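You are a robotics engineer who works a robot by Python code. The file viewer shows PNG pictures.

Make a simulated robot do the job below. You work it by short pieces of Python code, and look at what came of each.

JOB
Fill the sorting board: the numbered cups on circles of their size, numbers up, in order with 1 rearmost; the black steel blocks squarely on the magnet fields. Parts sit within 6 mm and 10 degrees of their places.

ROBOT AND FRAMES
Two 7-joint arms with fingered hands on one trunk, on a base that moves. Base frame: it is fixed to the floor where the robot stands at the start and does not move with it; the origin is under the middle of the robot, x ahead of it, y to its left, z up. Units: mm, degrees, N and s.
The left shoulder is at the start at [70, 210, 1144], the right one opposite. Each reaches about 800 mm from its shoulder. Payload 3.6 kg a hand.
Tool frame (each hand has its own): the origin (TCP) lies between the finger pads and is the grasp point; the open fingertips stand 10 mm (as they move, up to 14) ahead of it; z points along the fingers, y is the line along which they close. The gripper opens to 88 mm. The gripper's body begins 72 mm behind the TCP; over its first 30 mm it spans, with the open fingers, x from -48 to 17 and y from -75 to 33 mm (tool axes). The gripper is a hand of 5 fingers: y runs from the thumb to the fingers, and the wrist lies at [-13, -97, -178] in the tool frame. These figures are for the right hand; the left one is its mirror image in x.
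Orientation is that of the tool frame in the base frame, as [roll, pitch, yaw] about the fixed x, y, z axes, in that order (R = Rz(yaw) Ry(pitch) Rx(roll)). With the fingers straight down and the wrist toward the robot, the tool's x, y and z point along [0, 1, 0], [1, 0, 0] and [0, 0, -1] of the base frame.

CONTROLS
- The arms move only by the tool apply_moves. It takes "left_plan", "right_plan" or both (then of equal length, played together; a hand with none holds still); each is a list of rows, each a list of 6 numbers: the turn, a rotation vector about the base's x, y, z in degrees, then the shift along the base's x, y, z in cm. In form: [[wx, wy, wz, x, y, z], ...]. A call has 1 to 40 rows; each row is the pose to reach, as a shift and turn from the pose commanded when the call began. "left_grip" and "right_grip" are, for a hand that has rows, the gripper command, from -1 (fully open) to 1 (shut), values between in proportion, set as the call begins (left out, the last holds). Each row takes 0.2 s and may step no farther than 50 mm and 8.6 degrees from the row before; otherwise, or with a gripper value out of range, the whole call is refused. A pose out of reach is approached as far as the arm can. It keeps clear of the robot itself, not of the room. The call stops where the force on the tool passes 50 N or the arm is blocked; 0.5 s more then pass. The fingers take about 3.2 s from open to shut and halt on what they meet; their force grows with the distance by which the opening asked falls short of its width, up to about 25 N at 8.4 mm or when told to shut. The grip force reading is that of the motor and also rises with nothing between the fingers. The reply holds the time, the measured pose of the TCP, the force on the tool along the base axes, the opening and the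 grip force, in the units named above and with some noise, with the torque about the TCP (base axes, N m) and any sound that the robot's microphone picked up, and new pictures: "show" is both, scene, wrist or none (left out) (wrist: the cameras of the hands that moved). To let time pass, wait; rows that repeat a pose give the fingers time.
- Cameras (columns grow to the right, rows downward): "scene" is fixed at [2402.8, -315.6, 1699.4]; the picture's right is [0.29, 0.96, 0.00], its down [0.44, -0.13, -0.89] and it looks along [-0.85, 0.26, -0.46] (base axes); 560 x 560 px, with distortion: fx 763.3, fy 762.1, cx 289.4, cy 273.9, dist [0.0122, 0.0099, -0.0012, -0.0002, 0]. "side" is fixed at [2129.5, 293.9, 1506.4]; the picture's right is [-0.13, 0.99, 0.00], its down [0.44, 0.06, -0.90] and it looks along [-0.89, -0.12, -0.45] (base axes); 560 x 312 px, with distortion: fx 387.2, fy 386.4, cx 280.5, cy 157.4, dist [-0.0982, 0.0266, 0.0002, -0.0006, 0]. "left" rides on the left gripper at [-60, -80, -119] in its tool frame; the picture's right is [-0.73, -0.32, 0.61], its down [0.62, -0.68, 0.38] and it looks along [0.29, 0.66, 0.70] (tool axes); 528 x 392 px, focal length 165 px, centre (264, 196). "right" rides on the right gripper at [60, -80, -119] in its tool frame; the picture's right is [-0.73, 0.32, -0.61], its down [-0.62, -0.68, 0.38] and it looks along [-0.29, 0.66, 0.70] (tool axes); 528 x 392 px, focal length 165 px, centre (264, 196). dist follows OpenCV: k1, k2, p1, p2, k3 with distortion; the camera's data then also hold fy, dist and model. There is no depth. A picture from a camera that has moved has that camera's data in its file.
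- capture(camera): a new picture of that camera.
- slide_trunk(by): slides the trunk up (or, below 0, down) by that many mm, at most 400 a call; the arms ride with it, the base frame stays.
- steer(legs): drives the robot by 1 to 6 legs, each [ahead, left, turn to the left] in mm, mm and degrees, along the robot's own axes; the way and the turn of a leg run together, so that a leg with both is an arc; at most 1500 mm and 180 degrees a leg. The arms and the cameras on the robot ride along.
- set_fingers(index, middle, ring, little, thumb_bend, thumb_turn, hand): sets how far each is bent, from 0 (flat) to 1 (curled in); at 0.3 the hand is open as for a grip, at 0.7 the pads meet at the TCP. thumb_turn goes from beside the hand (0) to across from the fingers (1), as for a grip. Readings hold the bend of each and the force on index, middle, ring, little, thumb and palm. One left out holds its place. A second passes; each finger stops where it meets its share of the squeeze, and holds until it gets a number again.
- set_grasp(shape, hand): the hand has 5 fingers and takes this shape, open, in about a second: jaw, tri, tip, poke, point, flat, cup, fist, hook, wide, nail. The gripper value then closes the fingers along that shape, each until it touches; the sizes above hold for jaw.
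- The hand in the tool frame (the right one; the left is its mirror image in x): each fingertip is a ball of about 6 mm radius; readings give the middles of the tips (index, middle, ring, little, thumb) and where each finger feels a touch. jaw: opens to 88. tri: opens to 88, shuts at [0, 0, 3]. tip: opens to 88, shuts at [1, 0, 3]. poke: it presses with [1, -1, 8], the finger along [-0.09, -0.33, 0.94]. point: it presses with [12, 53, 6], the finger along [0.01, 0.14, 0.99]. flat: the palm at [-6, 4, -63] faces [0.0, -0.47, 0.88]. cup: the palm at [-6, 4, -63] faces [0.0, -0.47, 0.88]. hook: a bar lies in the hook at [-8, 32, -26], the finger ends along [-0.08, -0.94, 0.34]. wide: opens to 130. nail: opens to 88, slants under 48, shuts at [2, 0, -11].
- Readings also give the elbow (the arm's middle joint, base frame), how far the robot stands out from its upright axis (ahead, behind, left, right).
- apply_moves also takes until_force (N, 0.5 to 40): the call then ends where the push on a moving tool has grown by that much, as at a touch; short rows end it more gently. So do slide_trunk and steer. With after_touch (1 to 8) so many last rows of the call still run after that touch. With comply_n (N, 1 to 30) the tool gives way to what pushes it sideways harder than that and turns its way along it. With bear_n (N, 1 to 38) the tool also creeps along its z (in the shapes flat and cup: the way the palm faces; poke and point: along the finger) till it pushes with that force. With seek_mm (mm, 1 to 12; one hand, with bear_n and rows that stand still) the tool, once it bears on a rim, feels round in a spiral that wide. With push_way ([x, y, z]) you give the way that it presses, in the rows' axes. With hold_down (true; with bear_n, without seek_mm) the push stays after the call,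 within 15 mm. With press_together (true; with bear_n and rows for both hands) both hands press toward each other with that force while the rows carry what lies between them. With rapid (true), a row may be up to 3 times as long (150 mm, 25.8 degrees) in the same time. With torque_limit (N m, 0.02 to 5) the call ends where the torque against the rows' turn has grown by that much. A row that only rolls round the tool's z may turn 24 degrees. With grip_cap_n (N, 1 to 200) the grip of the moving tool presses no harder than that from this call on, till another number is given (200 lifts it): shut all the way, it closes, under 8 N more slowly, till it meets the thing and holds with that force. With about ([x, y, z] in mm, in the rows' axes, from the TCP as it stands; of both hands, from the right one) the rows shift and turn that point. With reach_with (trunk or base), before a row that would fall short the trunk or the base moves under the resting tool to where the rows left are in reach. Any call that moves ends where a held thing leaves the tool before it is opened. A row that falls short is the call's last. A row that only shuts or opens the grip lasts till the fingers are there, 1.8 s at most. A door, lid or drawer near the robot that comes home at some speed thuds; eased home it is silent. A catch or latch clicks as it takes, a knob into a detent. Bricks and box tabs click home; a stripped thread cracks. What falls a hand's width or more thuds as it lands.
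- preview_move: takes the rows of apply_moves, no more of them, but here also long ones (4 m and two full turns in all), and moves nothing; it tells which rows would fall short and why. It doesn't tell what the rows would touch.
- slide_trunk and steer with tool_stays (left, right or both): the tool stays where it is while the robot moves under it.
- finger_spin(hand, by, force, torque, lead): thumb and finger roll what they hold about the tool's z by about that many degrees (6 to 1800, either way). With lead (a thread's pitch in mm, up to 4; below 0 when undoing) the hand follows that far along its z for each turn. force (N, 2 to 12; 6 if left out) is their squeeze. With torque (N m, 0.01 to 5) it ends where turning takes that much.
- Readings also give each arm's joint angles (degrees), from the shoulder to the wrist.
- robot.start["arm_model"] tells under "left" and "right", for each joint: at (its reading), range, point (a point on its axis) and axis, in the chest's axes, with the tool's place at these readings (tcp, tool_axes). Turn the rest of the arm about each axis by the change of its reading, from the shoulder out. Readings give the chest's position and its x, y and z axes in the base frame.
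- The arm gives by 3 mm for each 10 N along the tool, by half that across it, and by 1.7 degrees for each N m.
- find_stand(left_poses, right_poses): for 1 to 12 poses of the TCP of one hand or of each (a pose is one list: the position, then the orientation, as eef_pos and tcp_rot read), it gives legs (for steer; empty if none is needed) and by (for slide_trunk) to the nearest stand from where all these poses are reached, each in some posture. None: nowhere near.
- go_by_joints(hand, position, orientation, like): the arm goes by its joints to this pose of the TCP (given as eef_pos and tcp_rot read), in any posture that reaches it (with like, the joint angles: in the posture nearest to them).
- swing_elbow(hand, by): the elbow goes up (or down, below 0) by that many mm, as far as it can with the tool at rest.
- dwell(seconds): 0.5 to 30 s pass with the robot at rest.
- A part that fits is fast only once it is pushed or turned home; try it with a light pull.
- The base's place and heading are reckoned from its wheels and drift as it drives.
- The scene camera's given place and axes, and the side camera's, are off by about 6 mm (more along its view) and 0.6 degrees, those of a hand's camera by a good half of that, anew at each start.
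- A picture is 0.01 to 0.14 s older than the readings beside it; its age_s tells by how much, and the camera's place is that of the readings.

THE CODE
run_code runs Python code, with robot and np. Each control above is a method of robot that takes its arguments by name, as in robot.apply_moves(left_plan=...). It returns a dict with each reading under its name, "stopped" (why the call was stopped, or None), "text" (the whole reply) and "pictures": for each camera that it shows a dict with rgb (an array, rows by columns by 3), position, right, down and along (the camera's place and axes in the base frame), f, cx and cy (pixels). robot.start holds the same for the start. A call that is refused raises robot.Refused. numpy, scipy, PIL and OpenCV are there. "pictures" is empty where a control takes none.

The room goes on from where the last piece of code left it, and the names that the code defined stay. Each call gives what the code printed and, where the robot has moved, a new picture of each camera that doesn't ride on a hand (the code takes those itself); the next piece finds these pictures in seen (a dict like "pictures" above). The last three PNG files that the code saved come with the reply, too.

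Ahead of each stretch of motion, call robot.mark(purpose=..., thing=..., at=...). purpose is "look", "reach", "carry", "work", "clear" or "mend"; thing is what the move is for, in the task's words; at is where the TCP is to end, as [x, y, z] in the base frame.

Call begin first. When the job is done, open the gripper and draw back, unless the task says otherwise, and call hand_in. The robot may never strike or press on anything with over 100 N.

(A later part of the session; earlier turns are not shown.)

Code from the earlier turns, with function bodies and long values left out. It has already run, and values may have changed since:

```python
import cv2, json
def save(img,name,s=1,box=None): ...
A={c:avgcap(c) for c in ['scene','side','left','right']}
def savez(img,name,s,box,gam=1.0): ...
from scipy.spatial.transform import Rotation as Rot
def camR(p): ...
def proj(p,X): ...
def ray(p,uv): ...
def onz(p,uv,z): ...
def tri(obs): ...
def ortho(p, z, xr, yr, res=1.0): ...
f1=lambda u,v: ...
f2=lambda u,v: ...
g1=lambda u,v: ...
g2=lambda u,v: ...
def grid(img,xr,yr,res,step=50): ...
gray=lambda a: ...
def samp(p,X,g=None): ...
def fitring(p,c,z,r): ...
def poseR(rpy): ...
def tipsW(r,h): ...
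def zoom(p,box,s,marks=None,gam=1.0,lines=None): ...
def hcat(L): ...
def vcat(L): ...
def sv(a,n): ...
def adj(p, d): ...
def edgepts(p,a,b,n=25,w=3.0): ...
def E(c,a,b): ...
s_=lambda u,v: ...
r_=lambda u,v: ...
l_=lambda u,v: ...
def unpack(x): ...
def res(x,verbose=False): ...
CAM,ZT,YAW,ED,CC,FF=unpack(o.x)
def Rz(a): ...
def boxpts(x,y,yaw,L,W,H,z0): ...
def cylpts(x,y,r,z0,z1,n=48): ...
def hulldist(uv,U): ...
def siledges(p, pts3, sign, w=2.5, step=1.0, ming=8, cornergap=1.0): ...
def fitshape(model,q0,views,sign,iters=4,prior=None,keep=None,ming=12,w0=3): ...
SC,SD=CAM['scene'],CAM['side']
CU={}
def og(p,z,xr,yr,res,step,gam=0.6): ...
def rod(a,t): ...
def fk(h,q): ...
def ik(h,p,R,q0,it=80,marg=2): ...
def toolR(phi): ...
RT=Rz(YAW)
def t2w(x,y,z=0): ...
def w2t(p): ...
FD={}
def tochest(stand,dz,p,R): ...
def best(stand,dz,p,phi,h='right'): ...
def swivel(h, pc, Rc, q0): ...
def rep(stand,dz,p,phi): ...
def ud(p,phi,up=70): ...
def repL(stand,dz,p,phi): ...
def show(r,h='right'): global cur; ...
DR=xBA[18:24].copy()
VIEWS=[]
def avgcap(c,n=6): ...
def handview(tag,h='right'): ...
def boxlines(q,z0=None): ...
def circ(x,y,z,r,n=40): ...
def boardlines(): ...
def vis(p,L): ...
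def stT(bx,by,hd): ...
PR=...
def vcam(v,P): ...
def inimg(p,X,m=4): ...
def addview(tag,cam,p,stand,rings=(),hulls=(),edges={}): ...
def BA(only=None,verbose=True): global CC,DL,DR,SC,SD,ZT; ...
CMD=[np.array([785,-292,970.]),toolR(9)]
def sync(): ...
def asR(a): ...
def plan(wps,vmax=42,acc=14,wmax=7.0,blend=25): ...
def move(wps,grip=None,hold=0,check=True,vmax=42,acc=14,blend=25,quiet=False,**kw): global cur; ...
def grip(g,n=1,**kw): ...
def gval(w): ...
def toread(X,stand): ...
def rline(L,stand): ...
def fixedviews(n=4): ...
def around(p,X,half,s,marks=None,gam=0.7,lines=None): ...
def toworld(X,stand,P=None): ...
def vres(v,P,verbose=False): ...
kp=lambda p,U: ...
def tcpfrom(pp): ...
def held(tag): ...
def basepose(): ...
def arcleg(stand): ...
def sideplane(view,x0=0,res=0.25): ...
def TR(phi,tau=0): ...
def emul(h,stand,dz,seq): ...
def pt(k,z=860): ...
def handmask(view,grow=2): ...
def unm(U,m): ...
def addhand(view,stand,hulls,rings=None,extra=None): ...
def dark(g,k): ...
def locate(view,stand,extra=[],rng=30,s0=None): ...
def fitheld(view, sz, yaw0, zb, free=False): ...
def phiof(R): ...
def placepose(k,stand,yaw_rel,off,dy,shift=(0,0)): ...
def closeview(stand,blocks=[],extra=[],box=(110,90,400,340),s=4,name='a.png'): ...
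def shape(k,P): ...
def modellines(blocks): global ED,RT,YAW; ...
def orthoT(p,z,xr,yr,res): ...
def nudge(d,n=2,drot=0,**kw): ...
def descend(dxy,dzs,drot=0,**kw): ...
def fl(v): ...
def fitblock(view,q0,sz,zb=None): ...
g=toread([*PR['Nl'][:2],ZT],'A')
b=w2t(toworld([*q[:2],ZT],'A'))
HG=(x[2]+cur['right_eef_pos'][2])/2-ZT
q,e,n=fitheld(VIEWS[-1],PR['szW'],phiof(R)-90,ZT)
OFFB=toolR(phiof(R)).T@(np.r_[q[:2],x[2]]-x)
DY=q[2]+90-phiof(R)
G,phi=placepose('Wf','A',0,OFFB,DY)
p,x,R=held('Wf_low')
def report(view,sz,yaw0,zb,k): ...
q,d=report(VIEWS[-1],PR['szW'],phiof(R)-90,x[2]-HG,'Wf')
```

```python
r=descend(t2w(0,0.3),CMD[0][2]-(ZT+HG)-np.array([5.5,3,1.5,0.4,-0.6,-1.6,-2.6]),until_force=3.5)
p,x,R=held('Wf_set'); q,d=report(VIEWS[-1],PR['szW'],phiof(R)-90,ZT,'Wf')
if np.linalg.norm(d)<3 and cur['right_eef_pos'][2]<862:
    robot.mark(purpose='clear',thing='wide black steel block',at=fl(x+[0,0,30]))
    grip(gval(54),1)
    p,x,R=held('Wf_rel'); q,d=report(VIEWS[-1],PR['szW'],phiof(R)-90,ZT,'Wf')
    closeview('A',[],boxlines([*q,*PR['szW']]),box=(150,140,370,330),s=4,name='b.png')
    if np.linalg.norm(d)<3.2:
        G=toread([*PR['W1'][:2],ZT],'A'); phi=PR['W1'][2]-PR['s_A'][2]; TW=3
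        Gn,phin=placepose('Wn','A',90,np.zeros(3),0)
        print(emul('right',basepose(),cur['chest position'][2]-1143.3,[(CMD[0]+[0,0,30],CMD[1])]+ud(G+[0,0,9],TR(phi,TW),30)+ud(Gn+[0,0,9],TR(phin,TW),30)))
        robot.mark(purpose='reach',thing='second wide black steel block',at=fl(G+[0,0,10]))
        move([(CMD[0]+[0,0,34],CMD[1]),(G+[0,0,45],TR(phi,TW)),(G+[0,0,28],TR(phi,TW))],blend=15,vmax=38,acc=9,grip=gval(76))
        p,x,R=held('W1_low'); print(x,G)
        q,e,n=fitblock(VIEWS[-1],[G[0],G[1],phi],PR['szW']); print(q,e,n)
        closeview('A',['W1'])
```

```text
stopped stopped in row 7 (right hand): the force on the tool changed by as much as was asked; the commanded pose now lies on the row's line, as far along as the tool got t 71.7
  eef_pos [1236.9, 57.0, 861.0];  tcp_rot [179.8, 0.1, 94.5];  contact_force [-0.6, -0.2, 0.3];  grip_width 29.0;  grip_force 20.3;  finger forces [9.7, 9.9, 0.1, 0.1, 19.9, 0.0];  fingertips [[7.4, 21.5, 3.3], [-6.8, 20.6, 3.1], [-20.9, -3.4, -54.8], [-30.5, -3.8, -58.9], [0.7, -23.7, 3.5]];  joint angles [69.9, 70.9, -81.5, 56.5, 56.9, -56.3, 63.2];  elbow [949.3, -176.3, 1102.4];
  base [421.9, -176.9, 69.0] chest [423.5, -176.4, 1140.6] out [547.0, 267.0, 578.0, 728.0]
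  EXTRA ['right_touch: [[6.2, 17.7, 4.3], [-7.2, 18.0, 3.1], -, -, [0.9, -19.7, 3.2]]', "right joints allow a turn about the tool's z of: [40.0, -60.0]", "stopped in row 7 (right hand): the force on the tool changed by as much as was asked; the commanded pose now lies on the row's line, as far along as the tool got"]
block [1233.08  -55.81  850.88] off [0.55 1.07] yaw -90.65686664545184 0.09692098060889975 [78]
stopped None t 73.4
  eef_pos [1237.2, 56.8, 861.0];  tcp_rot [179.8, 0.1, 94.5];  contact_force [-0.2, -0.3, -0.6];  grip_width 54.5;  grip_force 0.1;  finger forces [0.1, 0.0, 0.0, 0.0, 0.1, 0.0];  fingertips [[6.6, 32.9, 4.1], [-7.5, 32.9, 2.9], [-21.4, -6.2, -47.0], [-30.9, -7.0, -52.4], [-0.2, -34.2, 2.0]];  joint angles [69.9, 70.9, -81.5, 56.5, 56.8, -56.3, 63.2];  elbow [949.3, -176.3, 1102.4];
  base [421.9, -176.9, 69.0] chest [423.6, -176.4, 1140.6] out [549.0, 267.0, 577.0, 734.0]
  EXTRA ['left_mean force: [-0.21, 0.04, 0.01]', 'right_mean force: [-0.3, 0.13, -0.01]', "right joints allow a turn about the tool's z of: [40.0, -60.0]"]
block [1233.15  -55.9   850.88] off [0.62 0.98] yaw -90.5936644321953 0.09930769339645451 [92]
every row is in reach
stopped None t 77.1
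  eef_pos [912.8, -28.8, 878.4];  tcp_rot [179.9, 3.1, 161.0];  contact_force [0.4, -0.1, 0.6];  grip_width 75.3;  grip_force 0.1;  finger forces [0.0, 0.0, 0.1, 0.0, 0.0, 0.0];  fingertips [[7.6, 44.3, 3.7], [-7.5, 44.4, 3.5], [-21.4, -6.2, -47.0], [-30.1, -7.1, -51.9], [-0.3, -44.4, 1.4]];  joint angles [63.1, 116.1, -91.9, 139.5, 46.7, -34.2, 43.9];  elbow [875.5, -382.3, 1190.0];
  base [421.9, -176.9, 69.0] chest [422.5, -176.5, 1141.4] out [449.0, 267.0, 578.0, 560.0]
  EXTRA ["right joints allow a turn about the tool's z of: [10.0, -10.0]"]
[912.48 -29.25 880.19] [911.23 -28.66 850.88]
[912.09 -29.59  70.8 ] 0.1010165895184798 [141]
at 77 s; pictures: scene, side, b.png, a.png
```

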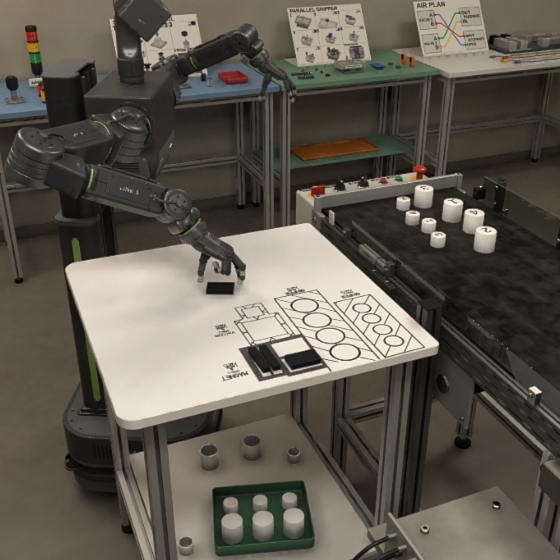

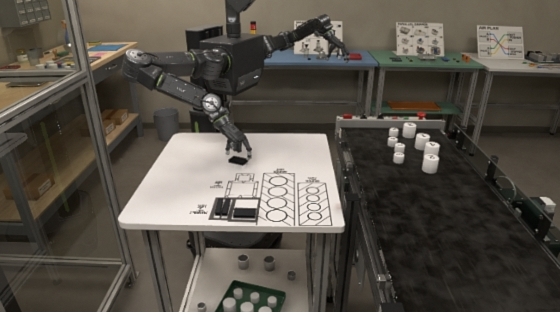

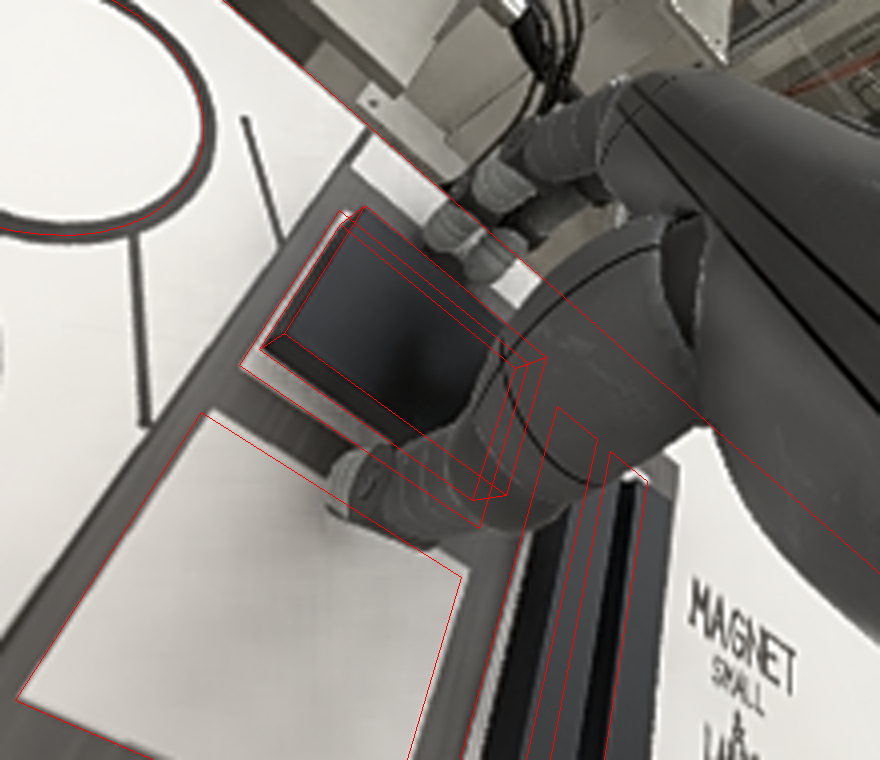

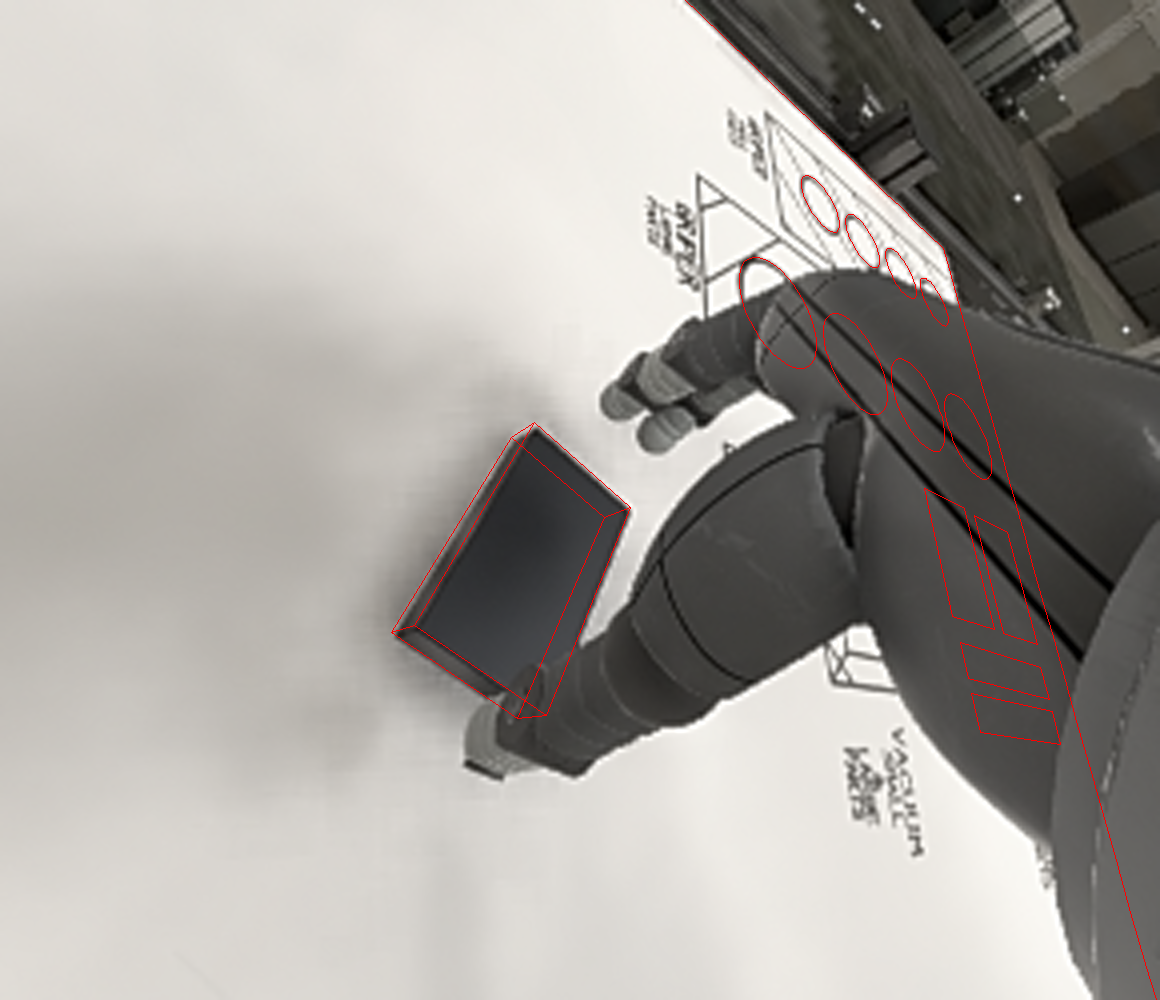

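```python
RX=Rot.from_euler('x',-1.4,degrees=True).as_matrix()
r=move([(np.r_[q[0]-0.5,q[1]+0.3,860.0],TR(phi,TW)@RX)],vmax=5,acc=1.8,until_force=3)
if r['stopped']: CMD[0][:2]=[q[0]-0.5,q[1]+0.3]; CMD[1]=TR(phi,TW)@RX
grip(1,1,grip_cap_n=16)
p,x,R=held('W1_grip'); HG=(x[2]+cur['right_eef_pos'][2])/2-ZT; print(x)
q,e,n=fitheld(VIEWS[-1],PR['szW'],phiof(R),ZT); OFFB=toolR(phiof(R)).T@(np.r_[q[:2],x[2]]-x); DY=q[2]-phiof(R); print(OFFB,DY,e,n)
closeview('A',[],boxlines([*q,*PR['szW']]),box=(170,140,370,310),s=5)
```

```text
stopped None t 78.8
  eef_pos [911.0, -29.1, 860.0];  tcp_rot [178.8, 3.0, 160.8];  contact_force [-0.6, -0.5, 0.7];  grip_width 75.3;  grip_force 0.1;  finger forces [0.0, 0.0, 0.0, 0.0, 0.0, 0.0];  fingertips [[7.6, 44.3, 3.7], [-7.5, 44.4, 3.5], [-21.4, -6.2, -47.0], [-30.1, -7.1, -51.9], [-0.3, -44.4, 1.4]];  joint angles [65.0, 114.5, -98.2, 138.5, 37.9, -32.3, 49.4];  elbow [883.4, -382.5, 1184.0];
  base [421.9, -176.9, 69.0] chest [422.5, -176.6, 1141.3] out [449.0, 267.0, 578.0, 565.0]
  EXTRA ["right joints allow a turn about the tool's z of: [20.0, -10.0]"]
stopped None t 80.7
  eef_pos [910.3, -29.4, 860.4];  tcp_rot [178.9, 2.9, 160.7];  contact_force [-0.6, -2.2, 0.2];  grip_width 54.0;  grip_force 16.3;  finger forces [7.0, 8.3, 0.1, 0.0, 17.6, 0.1];  fingertips [[7.2, 34.7, 3.1], [-8.3, 34.9, 3.2], [-20.6, -5.5, -50.4], [-29.7, -7.1, -57.3], [-0.7, -33.9, 1.8]];  joint angles [64.8, 114.4, -97.9, 138.3, 38.4, -32.3, 49.0];  elbow [882.5, -380.6, 1183.7];
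  base [421.9, -176.9, 69.0] chest [422.3, -176.7, 1141.4] out [449.0, 267.0, 578.0, 565.0]
  EXTRA ['left_mean force: [-0.06, -0.16, 0.12]', 'right_mean force: [-0.19, -0.26, 0.45]', 'right_touch: [[6.6, 31.0, 3.1], [-8.2, 30.5, 3.3], -, -, [-0.3, -31.0, 2.5]]', "right joints allow a turn about the tool's z of: [20.0, -10.0]"]
[911.2  -29.04 860.45]
[-0.46  0.69  0.  ] -0.3752666593564413 0.06633501807145877 [68]
at 81 s; pictures: scene, side, a.png
```

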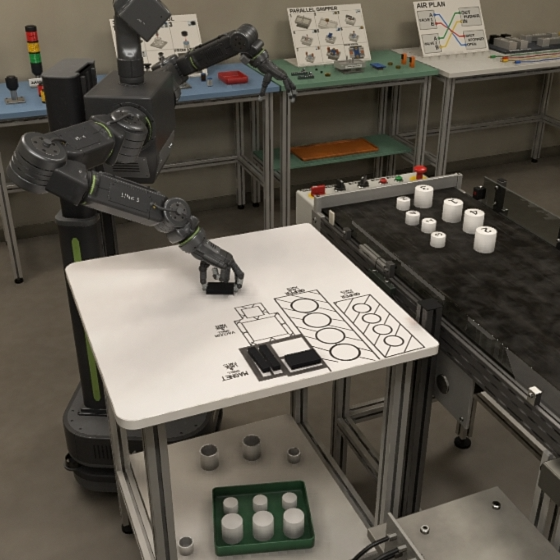

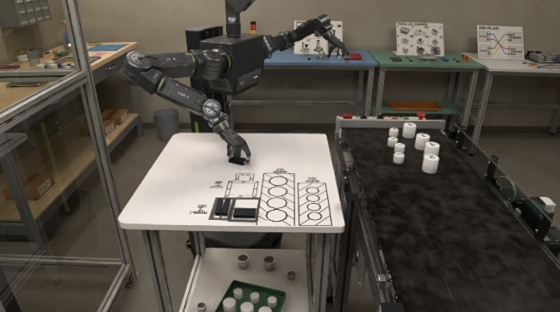

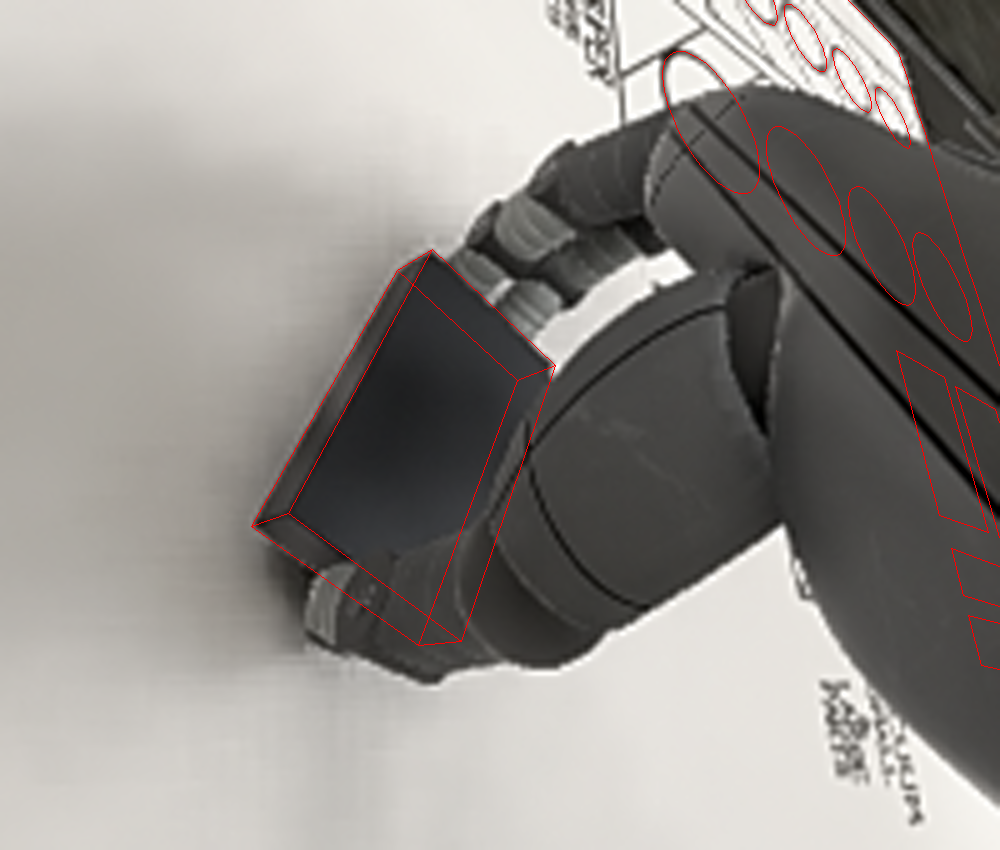

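```python
G,phi=placepose('Wn','A',90,OFFB,DY,shift=(0,0.7))
robot.mark(purpose='carry',thing='second wide black steel block',at=fl(G+[0,0,HG]))
Rp=TR(phi,TW)@RX
move([(CMD[0]+[3,0,17],CMD[1]),(G+t2w(-80,0,HG+20),Rp),(G+[0,0,HG+16],Rp)],vmax=28,acc=6,blend=40)
p,x,R=held('Wn_low'); print(x,G)
q,d=report(VIEWS[-1],PR['szW'],phiof(R),x[2]-HG,'Wn')
print('by hand pose',w2t(toworld(x+toolR(phiof(R))@OFFB,'A'))[:2]-w2t(PR['Wn'][:2])[:2],'thumb',w2t(toworld(x+R@cur['right_fingertips'][4],'A')))
closeview('A',[],boxlines([*q,*PR['szW']],x[2]-HG),box=(150,140,370,330),s=5)
```

```text
stopped None t 84.3
  eef_pos [1180.2, 52.4, 874.4];  tcp_rot [178.7, 3.2, -174.7];  contact_force [1.3, 0.3, -1.6];  grip_width 54.4;  grip_force 15.7;  finger forces [7.2, 8.7, 0.0, 0.0, 15.9, 0.1];  fingertips [[7.2, 34.7, 3.1], [-7.8, 34.7, 2.5], [-21.2, -3.6, -54.3], [-31.3, -4.9, -58.6], [-0.7, -33.9, 1.8]];  joint angles [62.3, 76.3, -71.1, 47.8, 125.7, -58.9, -70.1];  elbow [950.4, -207.7, 1103.6];
  base [421.9, -176.9, 69.0] chest [425.0, -176.6, 1140.2] out [547.0, 267.0, 577.0, 728.0]
  EXTRA ['right_touch: [[6.7, 32.5, 3.0], [-6.9, 32.3, 2.7], -, -, [0.2, -30.5, 2.8]]', "right joints allow a turn about the tool's z of: [120.0, -10.0]"]
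[1179.3    53.82  875.07] [1178.17   52.    850.88]
block [1175.92  -53.58  850.88] off [1.04 2.45] yaw 90.15769017813807 0.09818892139965385 [71]
by hand pose [1.28 2.41] thumb [1176.67  -88.16  872.54]
at 84 s; pictures: scene, side, a.png
```

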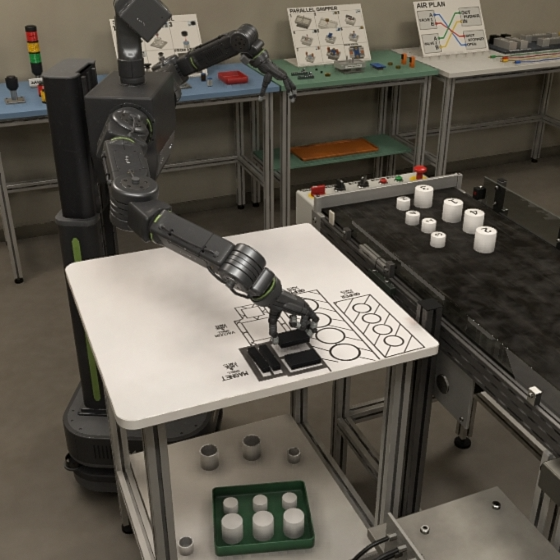

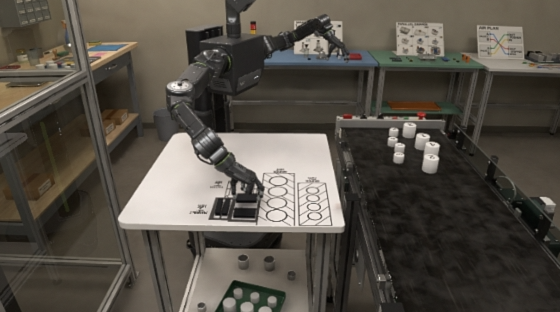

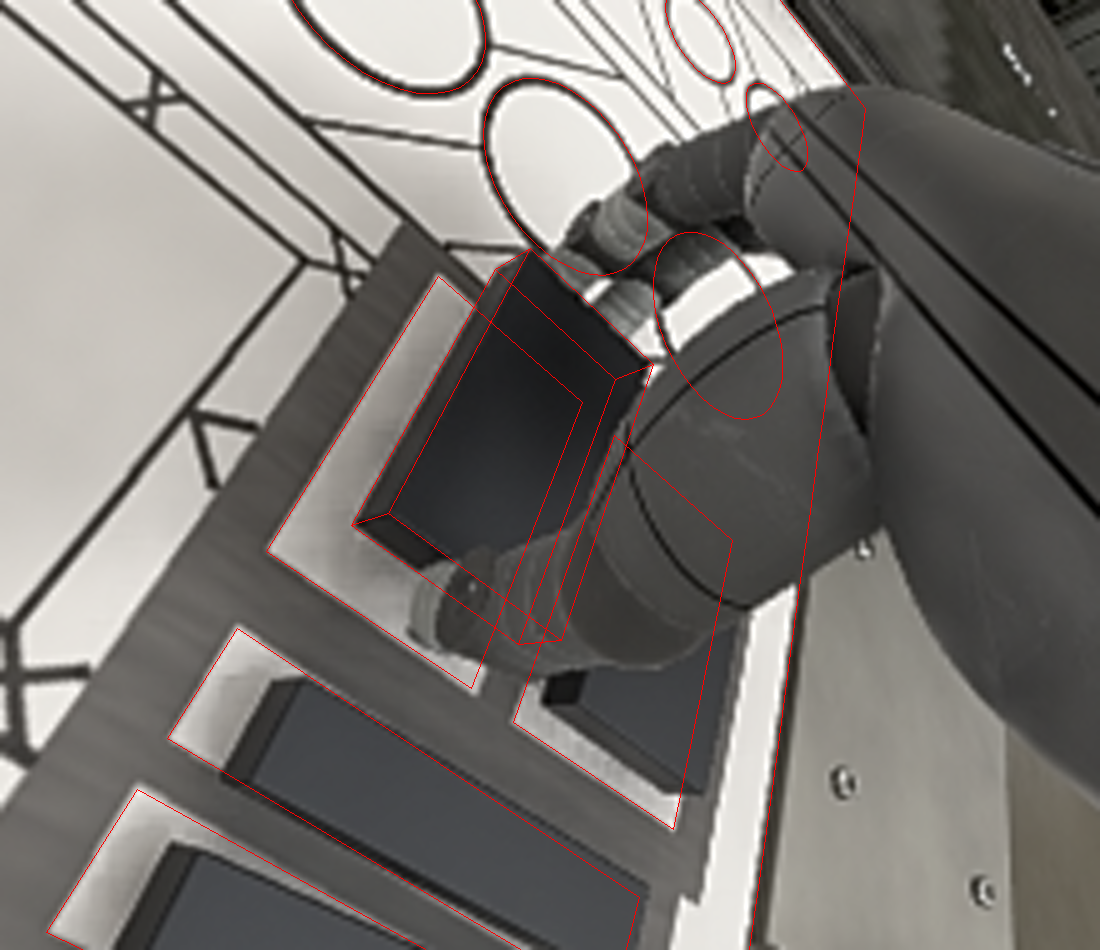

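```python
r=descend(t2w(-0.7,-1.0),CMD[0][2]-(ZT+HG)-np.array([13,9,5.5,3,1.5,0.4,-0.6,-1.6,-2.6]),until_force=3.5)
p,x,R=held('Wn_set'); q,d=report(VIEWS[-1],PR['szW'],phiof(R),ZT,'Wn')
if np.linalg.norm(d)<3 and cur['right_eef_pos'][2]<862.3:
    robot.mark(purpose='clear',thing='second wide black steel block',at=fl(x+[0,0,90]))
    grip(gval(68),1)
    p,x,R=held('Wn_rel'); q,d=report(VIEWS[-1],PR['szW'],phiof(R),ZT,'Wn'); print('thumb',w2t(toworld(x+R@cur['right_fingertips'][4],'A')))
closeview('A',[],boxlines([*q,*PR['szW']]),box=(150,140,370,330),s=4)
sv(zoom(SC,(300,190,470,330),8,None,0.55),'b.png')
sv(hcat([zoom(SD,(325,115,385,215),9,None,0.55),zoom(adj(A['right'],DR),(0,0,230,120),3.5,None,0.55)]),'c.png')
```

```text
stopped stopped in row 9 (right hand): the force on the tool changed by as much as was asked; the commanded pose now lies on the row's line, as far along as the tool got t 86.8
  eef_pos [1179.1, 50.2, 859.7];  tcp_rot [178.9, 3.4, -174.7];  contact_force [-1.1, 0.3, 0.4];  grip_width 54.0;  grip_force 16.6;  finger forces [7.3, 8.8, 0.1, 0.0, 17.2, 0.0];  fingertips [[7.2, 34.7, 3.1], [-7.8, 34.7, 2.5], [-21.2, -3.6, -54.3], [-31.3, -4.9, -58.6], [-0.7, -33.9, 1.8]];  joint angles [60.0, 75.6, -70.7, 46.7, 127.1, -57.7, -71.8];  elbow [946.5, -204.9, 1095.9];
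  base [421.9, -176.9, 69.0] chest [424.6, -176.6, 1140.1] out [545.0, 267.0, 577.0, 727.0]
  EXTRA ['right_touch: [[6.7, 31.4, 2.9], [-6.2, 32.5, 3.3], -, -, [0.3, -30.6, 2.3]]', "right joints allow a turn about the tool's z of: [30.0, -10.0]", "stopped in row 9 (right hand): the force on the tool changed by as much as was asked; the commanded pose now lies on the row's line, as far along as the tool got"]
block [1175.91  -56.08  850.88] off [ 1.03 -0.05] yaw 90.6323155290483 0.09621004077240514 [74]
stopped None t 88.3
  eef_pos [1179.4, 50.0, 859.8];  tcp_rot [178.7, 3.3, -174.8];  contact_force [-0.3, 0.0, 0.2];  grip_width 68.5;  grip_force 0.2;  finger forces [0.1, 0.0, 0.0, 0.1, 0.1, 0.1];  fingertips [[7.3, 39.7, 2.9], [-7.9, 40.0, 3.0], [-20.9, -6.5, -47.4], [-30.8, -6.5, -52.3], [-0.4, -41.1, 2.1]];  joint angles [59.9, 75.6, -70.7, 46.7, 127.4, -57.6, -72.0];  elbow [948.6, -205.8, 1096.9];
  base [421.9, -176.9, 69.0] chest [424.6, -176.7, 1140.2] out [546.0, 267.0, 577.0, 728.0]
  EXTRA ['left_mean force: [-0.11, 0.03, 0.17]', 'right_mean force: [-0.11, 0.26, -0.09]', "right joints allow a turn about the tool's z of: [30.0, -10.0]"]
block [1175.73  -56.47  850.88] off [ 0.85 -0.44] yaw 90.58548136677514 0.09860986513986347 [82]
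thumb [1176.17  -98.52  857.52]
at 88 s; pictures: scene, side, a.png, b.png, c.png
```

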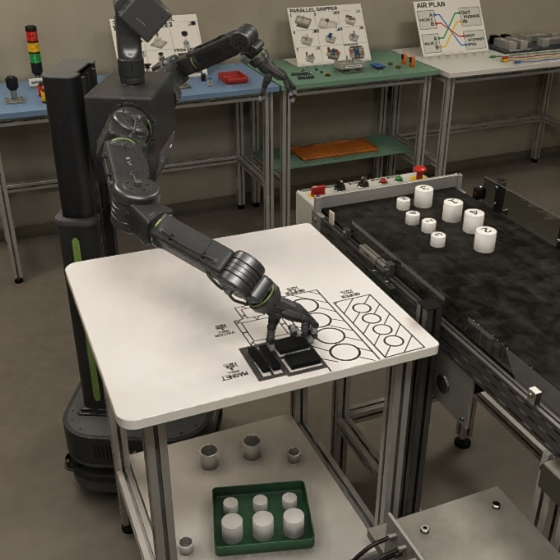

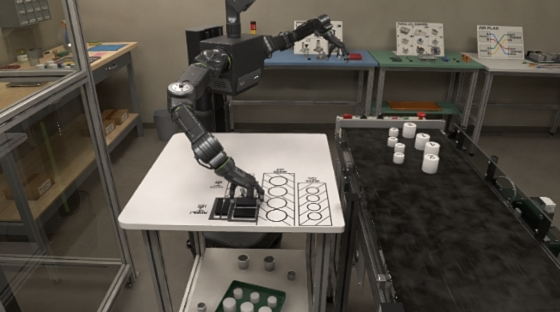

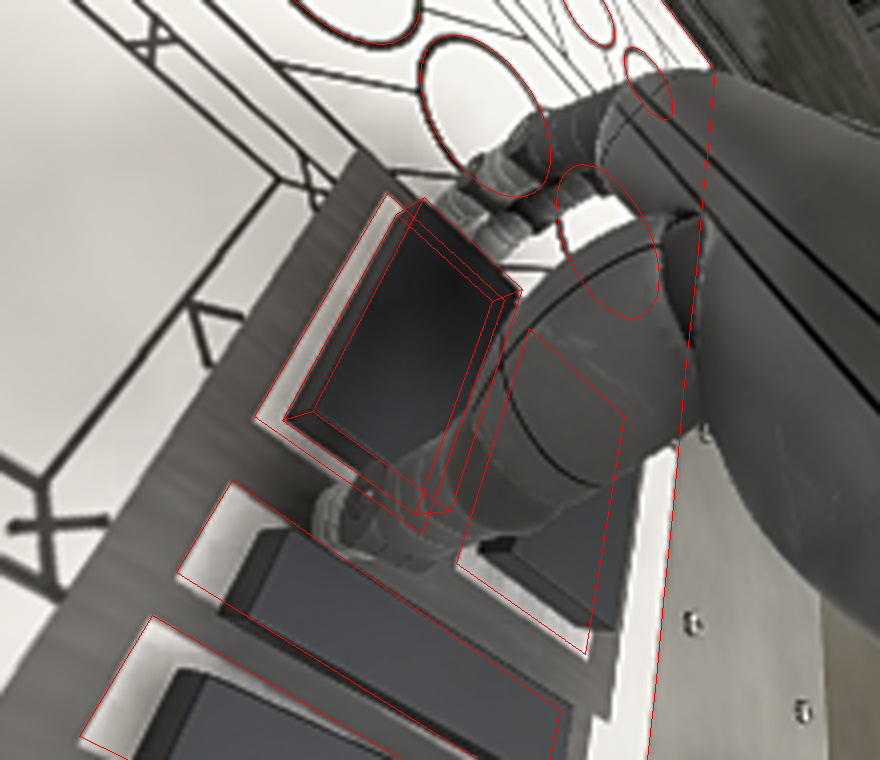

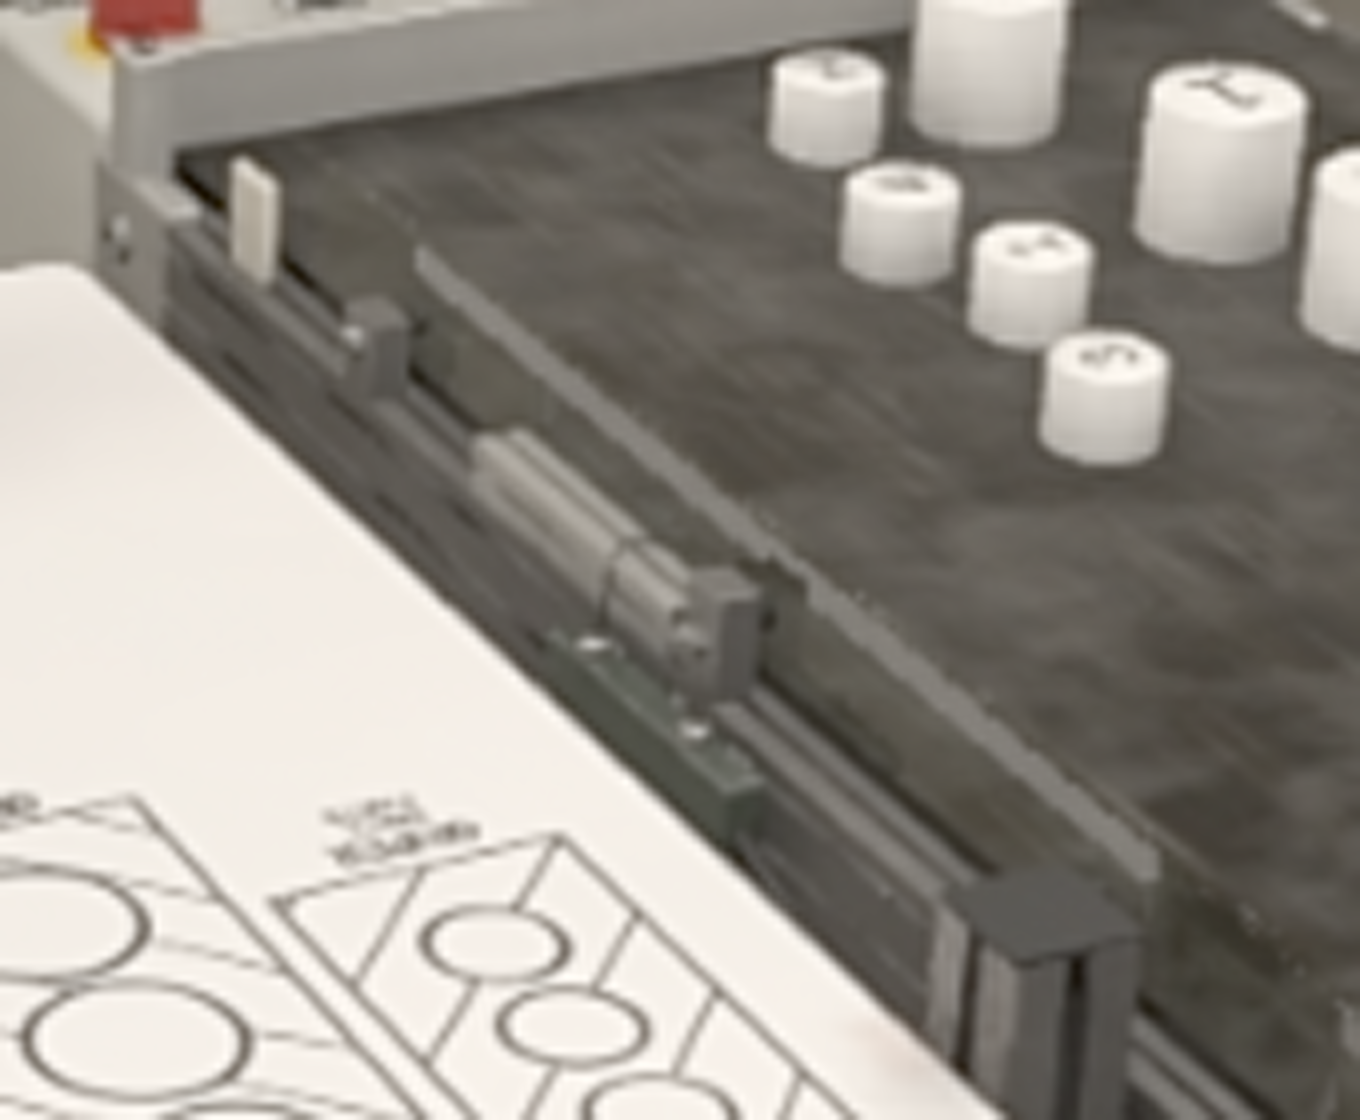

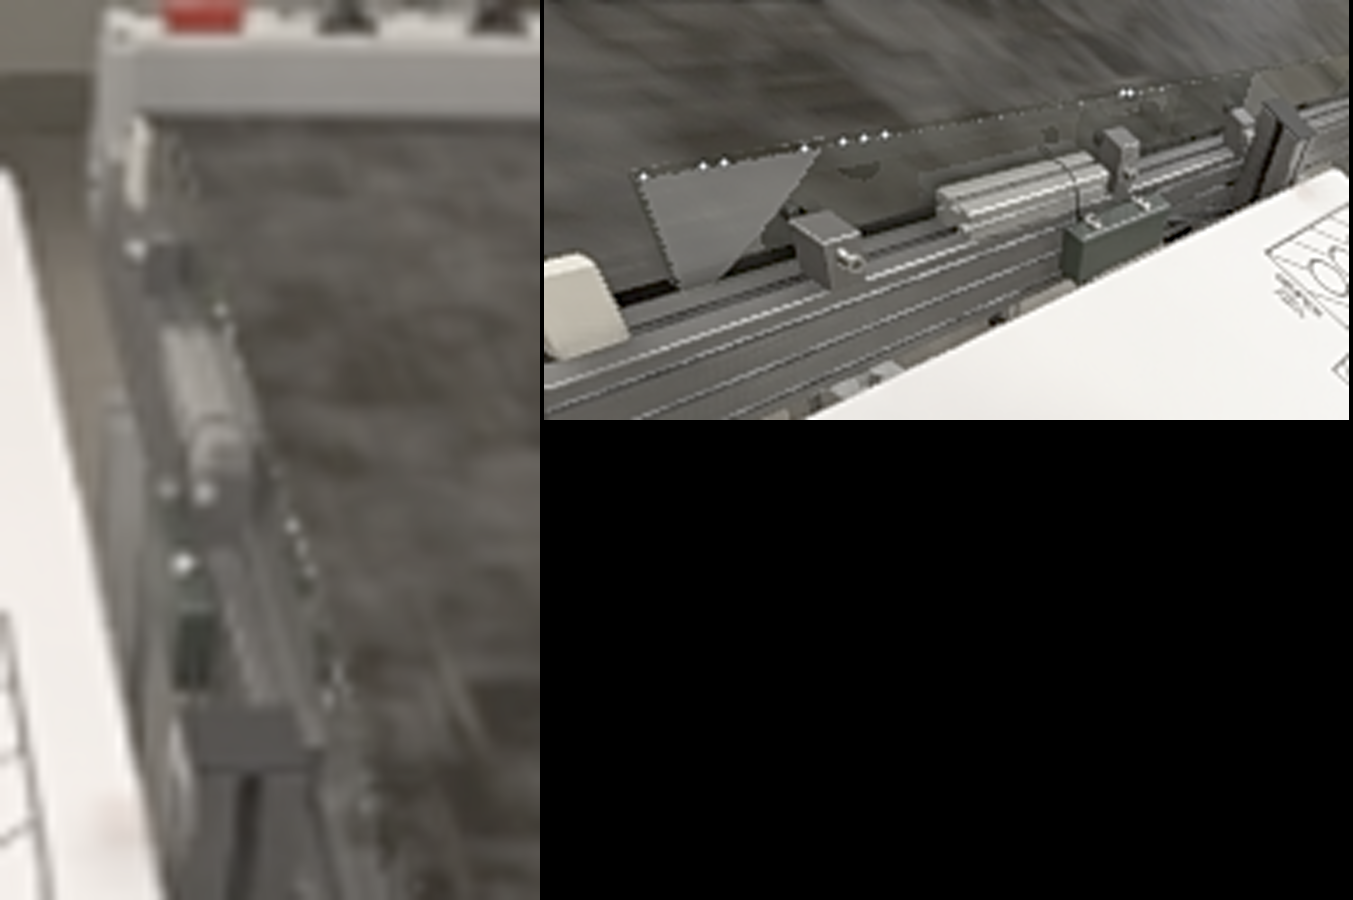

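```python
R0c=adj(A['right'],DR)
X,e=tri([(SC,(300+416/8,190+240/8)),(R0c,((633-544)/3.5,174/3.5))]); print('guard',w2t(X),e)
X,e=tri([(SC,(300+1040/8,190+915/8)),(SD,(325+245/9,115+738/9)),(R0c,((1283-544)/3.5,103/3.5))]); print('post',w2t(X),e)
s1,s2=fixedviews()
for rep_ in range(2):
  for k in CU:
    keep=lambda p,u:np.all([hulldist(proj(p,cylpts(*CU[j])),u)>2 for j in CU if j!=k],0)
    q,e,n=fitshape(lambda q:cylpts(*q),CU[k],[s1,s2],-1,keep=keep); CU[k]=q
    if rep_: print(k,q,w2t(q[:2])[:2])
pl=handview('A_left2','left'); 
def up(p,box=None):  # re-project a hand picture upright
    d=camR(p)[2].copy(); return d
def rectify(p,az,el,f=330,W=1100,H=800):
    a=np.array([np.cos(np.radians(el))*np.cos(np.radians(az)),np.cos(np.radians(el))*np.sin(np.radians(az)),np.sin(np.radians(el))]); r=np.cross(a,[0,0,1]); r/=np.linalg.norm(r); d=np.cross(a,r)
    u,v=np.meshgrid(np.arange(W)-W/2,np.arange(H)-H/2); D=a+u[...,None]/f*r+v[...,None]/f*d; uv=(proj(p,p['position']+D)-.5).astype(np.float32); uv[D@camR(p)[2]<0.05]=-50
    return 255*(cv2.remap(np.asarray(p['rgb'],np.float32),uv[...,0],uv[...,1],cv2.INTER_CUBIC).clip(0,255)/255)**0.7
sv(rectify(pl,40,-55),'a.png')
JOB=[('L4','C1'),('L3','C2'),('L2','C3'),('L1','C4'),('Sb','c1'),('Sd','c2'),('Sa','c3'),('Sc','c4')]
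def cupseq(k,c,php,phq):
    zg=888 if k[0]=='L' else 870; zc=zg+75; a=np.r_[CU[k][:2],zg]; b=np.r_[PR[c],zg]
    return ud(a,php,75)+ud(b,phq,75)
for s_t in [(402,60,63),(402,100,63),(405,60,70)]:
    for i in (0,2,4,6):
        seq=sum([cupseq(k,c,100 if k in('L3','Sa') else 86,51) for k,c in JOB[i:i+2]],[])
        print(s_t,i,emul('right',stT(*s_t),0,[(seq[0][0],seq[0][1])]+seq[1:]))
```

```text
guard [711.08 316.52 875.37] [array([ 0.04, -0.04]), array([0.12, 0.14])]
post [1187.87  260.5   889.33] [array([ 1.42, -1.33]), array([ 1.13, -0.65]), array([1.16, 3.27])]
L3 [577.71 642.96  25.54 849.73 900.67] [641.5  579.33]
L1 [691.61 674.63  25.77 849.66 900.87] [758.08 598.98]
L4 [772.51 693.97  25.48 849.35 900.53] [840.55 609.78]
L2 [882.18 666.03  25.73 849.55 900.72] [946.71 570.58]
Sa [585.77 577.62  18.54 850.77 878.28] [642.71 513.51]
Sb [682.86 560.77  18.63 849.47 877.37] [737.52 486.64]
Sc [743.8  579.14  18.6  850.57 878.88] [800.04 498.57]
Sd [828.61 563.72  18.48 850.15 878.49] [882.79 474.41]
(402, 60, 63) 0 every row is in reach
(402, 60, 63) 2 every row is in reach
(402, 60, 63) 4 every row is in reach
(402, 60, 63) 6 every row is in reach
(402, 100, 63) 0 every row is in reach
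(402, 100, 63) 2 every row is in reach
(402, 100, 63) 4 every row is in reach
(402, 100, 63) 6 every row is in reach
(405, 60, 70) 0 every row is in reach
(405, 60, 70) 2 every row is in reach
(405, 60, 70) 4 every row is in reach
(405, 60, 70) 6 every row is in reach
at 88 s; pictures: scene, side, a.png
```

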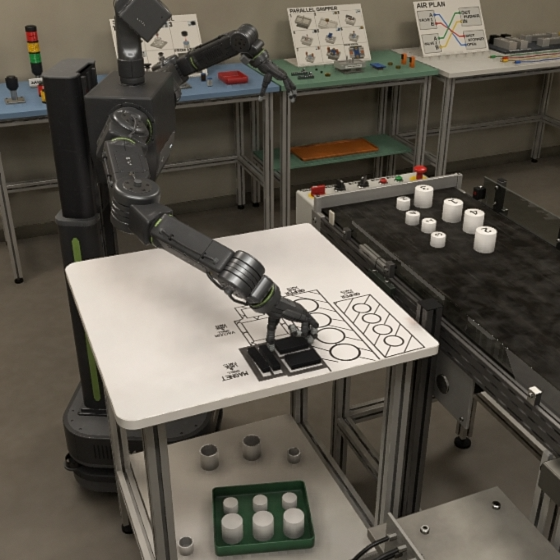

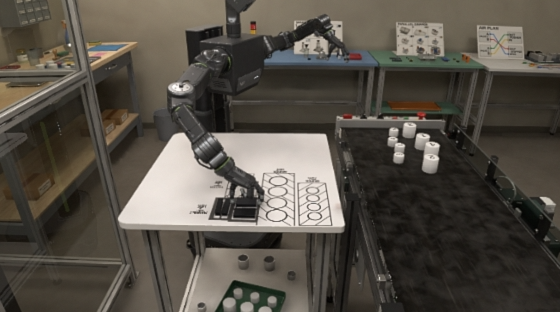

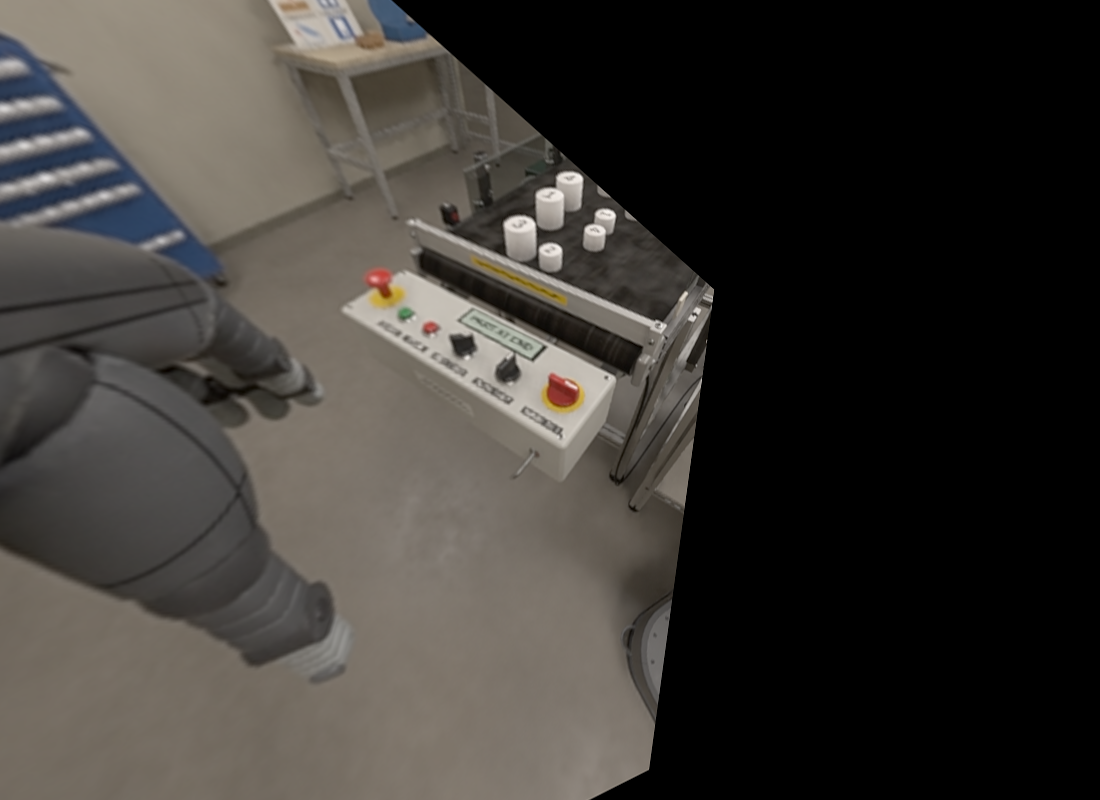

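```python
V={v[0]:v for v in VIEWS}
c=vcam(dict(p=V['A_arr2'][2],cam='right',tag='A_arr2',stand='A'),PR)
for cam_,uvs in [(c,[(686/2.5,234/2.5),(748/2.5,392/2.5),(895/2.5,758/2.5)]),(R0c,[((704-544)/3.5,165/3.5),((885-544)/3.5,134/3.5),((1127-544)/3.5,93/3.5)])]:
    for uv in uvs:
        d=RT.T@ray(cam_,uv); o_=RT.T@cam_['position']; print([o_+d*(y-o_[1])/d[1] for y in (305,316)])
SB=stT(394,50,66)
ok=[emul('right',SB,0,sum([cupseq(k,c_,100 if k in('L3','Sa') else 86,51) for k,c_ in JOB[i:i+2]],[])) for i in (0,2,4,6)]; print(ok)
if all(t.startswith('every') for t in ok):
    move([(CMD[0]+t2w(0,2,5),CMD[1]),(CMD[0]+t2w(0,2,30),CMD[1]),(CMD[0]+t2w(-50,5,105),toolR(84))],vmax=28,acc=6,blend=14)
    p,x,R=held('blocks_done'); closeview('A',[],box=(100,100,450,392),s=3.5,name='b.png')
    robot.mark(purpose='reach',thing='large cup 4',at=[772,694,888])
    sr=toread([SB[0],SB[1],0],'A'); leg=arcleg((sr[0],sr[1],SB[2]-PR['s_A'][2])); print(leg)
    show(robot.steer(legs=[leg])); sync()
    p,x,R=held('B_arr'); print(x,basepose()); CMD[0]=(CMD[0]+x)/2
    blk=[toread(boxpts(*FD[k][:3],*(PR['sz'+k[0]]+[14,14,2]),ZT)[i],'A') for k in FD for i in range(8)]
    locate(VIEWS[-1],'B',[np.array(blk)] if ((np.array(blk)-p['position'])@camR(p)[2]>5).all() else [],rng=36)
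    closeview('B',[],rline([circ(q[0],q[1],q[4],q[2]) for q in CU.values()],'B'),box=(0,0,528,392),s=2.5)
```

```text
[array([794.93, 305.  , 893.65]), array([787.02, 316.  , 888.45])]
[array([903.83, 305.  , 893.02]), array([901.07, 316.  , 887.79])]
[array([1129.68,  305.  ,  893.6 ]), array([1137.57,  316.  ,  888.39])]
[array([727.78, 305.  , 886.24]), array([737.13, 316.  , 874.96])]
[array([814.15, 305.  , 886.44]), array([826.97, 316.  , 875.16])]
[array([1014.8 ,  305.  ,  886.58]), array([1035.68,  316.  ,  875.31])]
['every row is in reach', 'every row is in reach', 'every row is in reach', 'every row is in reach']
stopped None t 90.7
  eef_pos [1128.2, 51.2, 964.7];  tcp_rot [-179.9, 0.3, 174.1];  contact_force [-0.5, 0.6, 0.3];  grip_width 68.5;  grip_force 0.0;  finger forces [0.0, 0.0, 0.0, 0.1, 0.1, 0.1];  fingertips [[7.3, 39.7, 2.9], [-7.9, 40.0, 3.0], [-20.9, -6.5, -47.4], [-29.8, -6.0, -51.8], [-0.4, -41.1, 2.1]];  joint angles [67.7, 89.9, -67.2, 76.9, 109.1, -58.4, -33.8];  elbow [941.8, -272.4, 1140.9];
  base [421.9, -176.9, 69.0] chest [424.5, -176.8, 1140.2] out [532.0, 267.0, 577.0, 663.0]
  EXTRA ["right joints allow a turn about the tool's z of: [70.0, -30.0]"]
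[240.53401151472562, 122.13107376220529, 2.1434262281872805]
stopped None t 93.3
  eef_pos [1086.8, 337.4, 965.4];  tcp_rot [-179.9, 0.2, 175.4];  contact_force [-0.2, 0.6, 0.1];  grip_width 68.5;  grip_force 0.0;  finger forces [0.1, 0.0, 0.1, 0.1, 0.0, 0.1];  fingertips [[7.3, 39.7, 2.9], [-7.9, 40.0, 3.0], [-20.9, -6.5, -47.4], [-29.8, -6.0, -51.8], [-0.4, -41.1, 2.1]];  joint angles [67.7, 90.0, -67.2, 77.0, 108.9, -58.2, -33.2];  elbow [909.6, 10.4, 1142.1];
  base [386.4, 87.0, 70.8] chest [390.5, 87.6, 1141.0] out [531.0, 267.0, 577.0, 662.0]
[1086.9   337.11  964.48] [389.7   86.91  70.59]
local shift [-9.1  14.24  1.36] ncc 0.9562336806883872 stand [-2.68 -2.11  1.36]
at 93 s; pictures: scene, side, b.png, a.png
```

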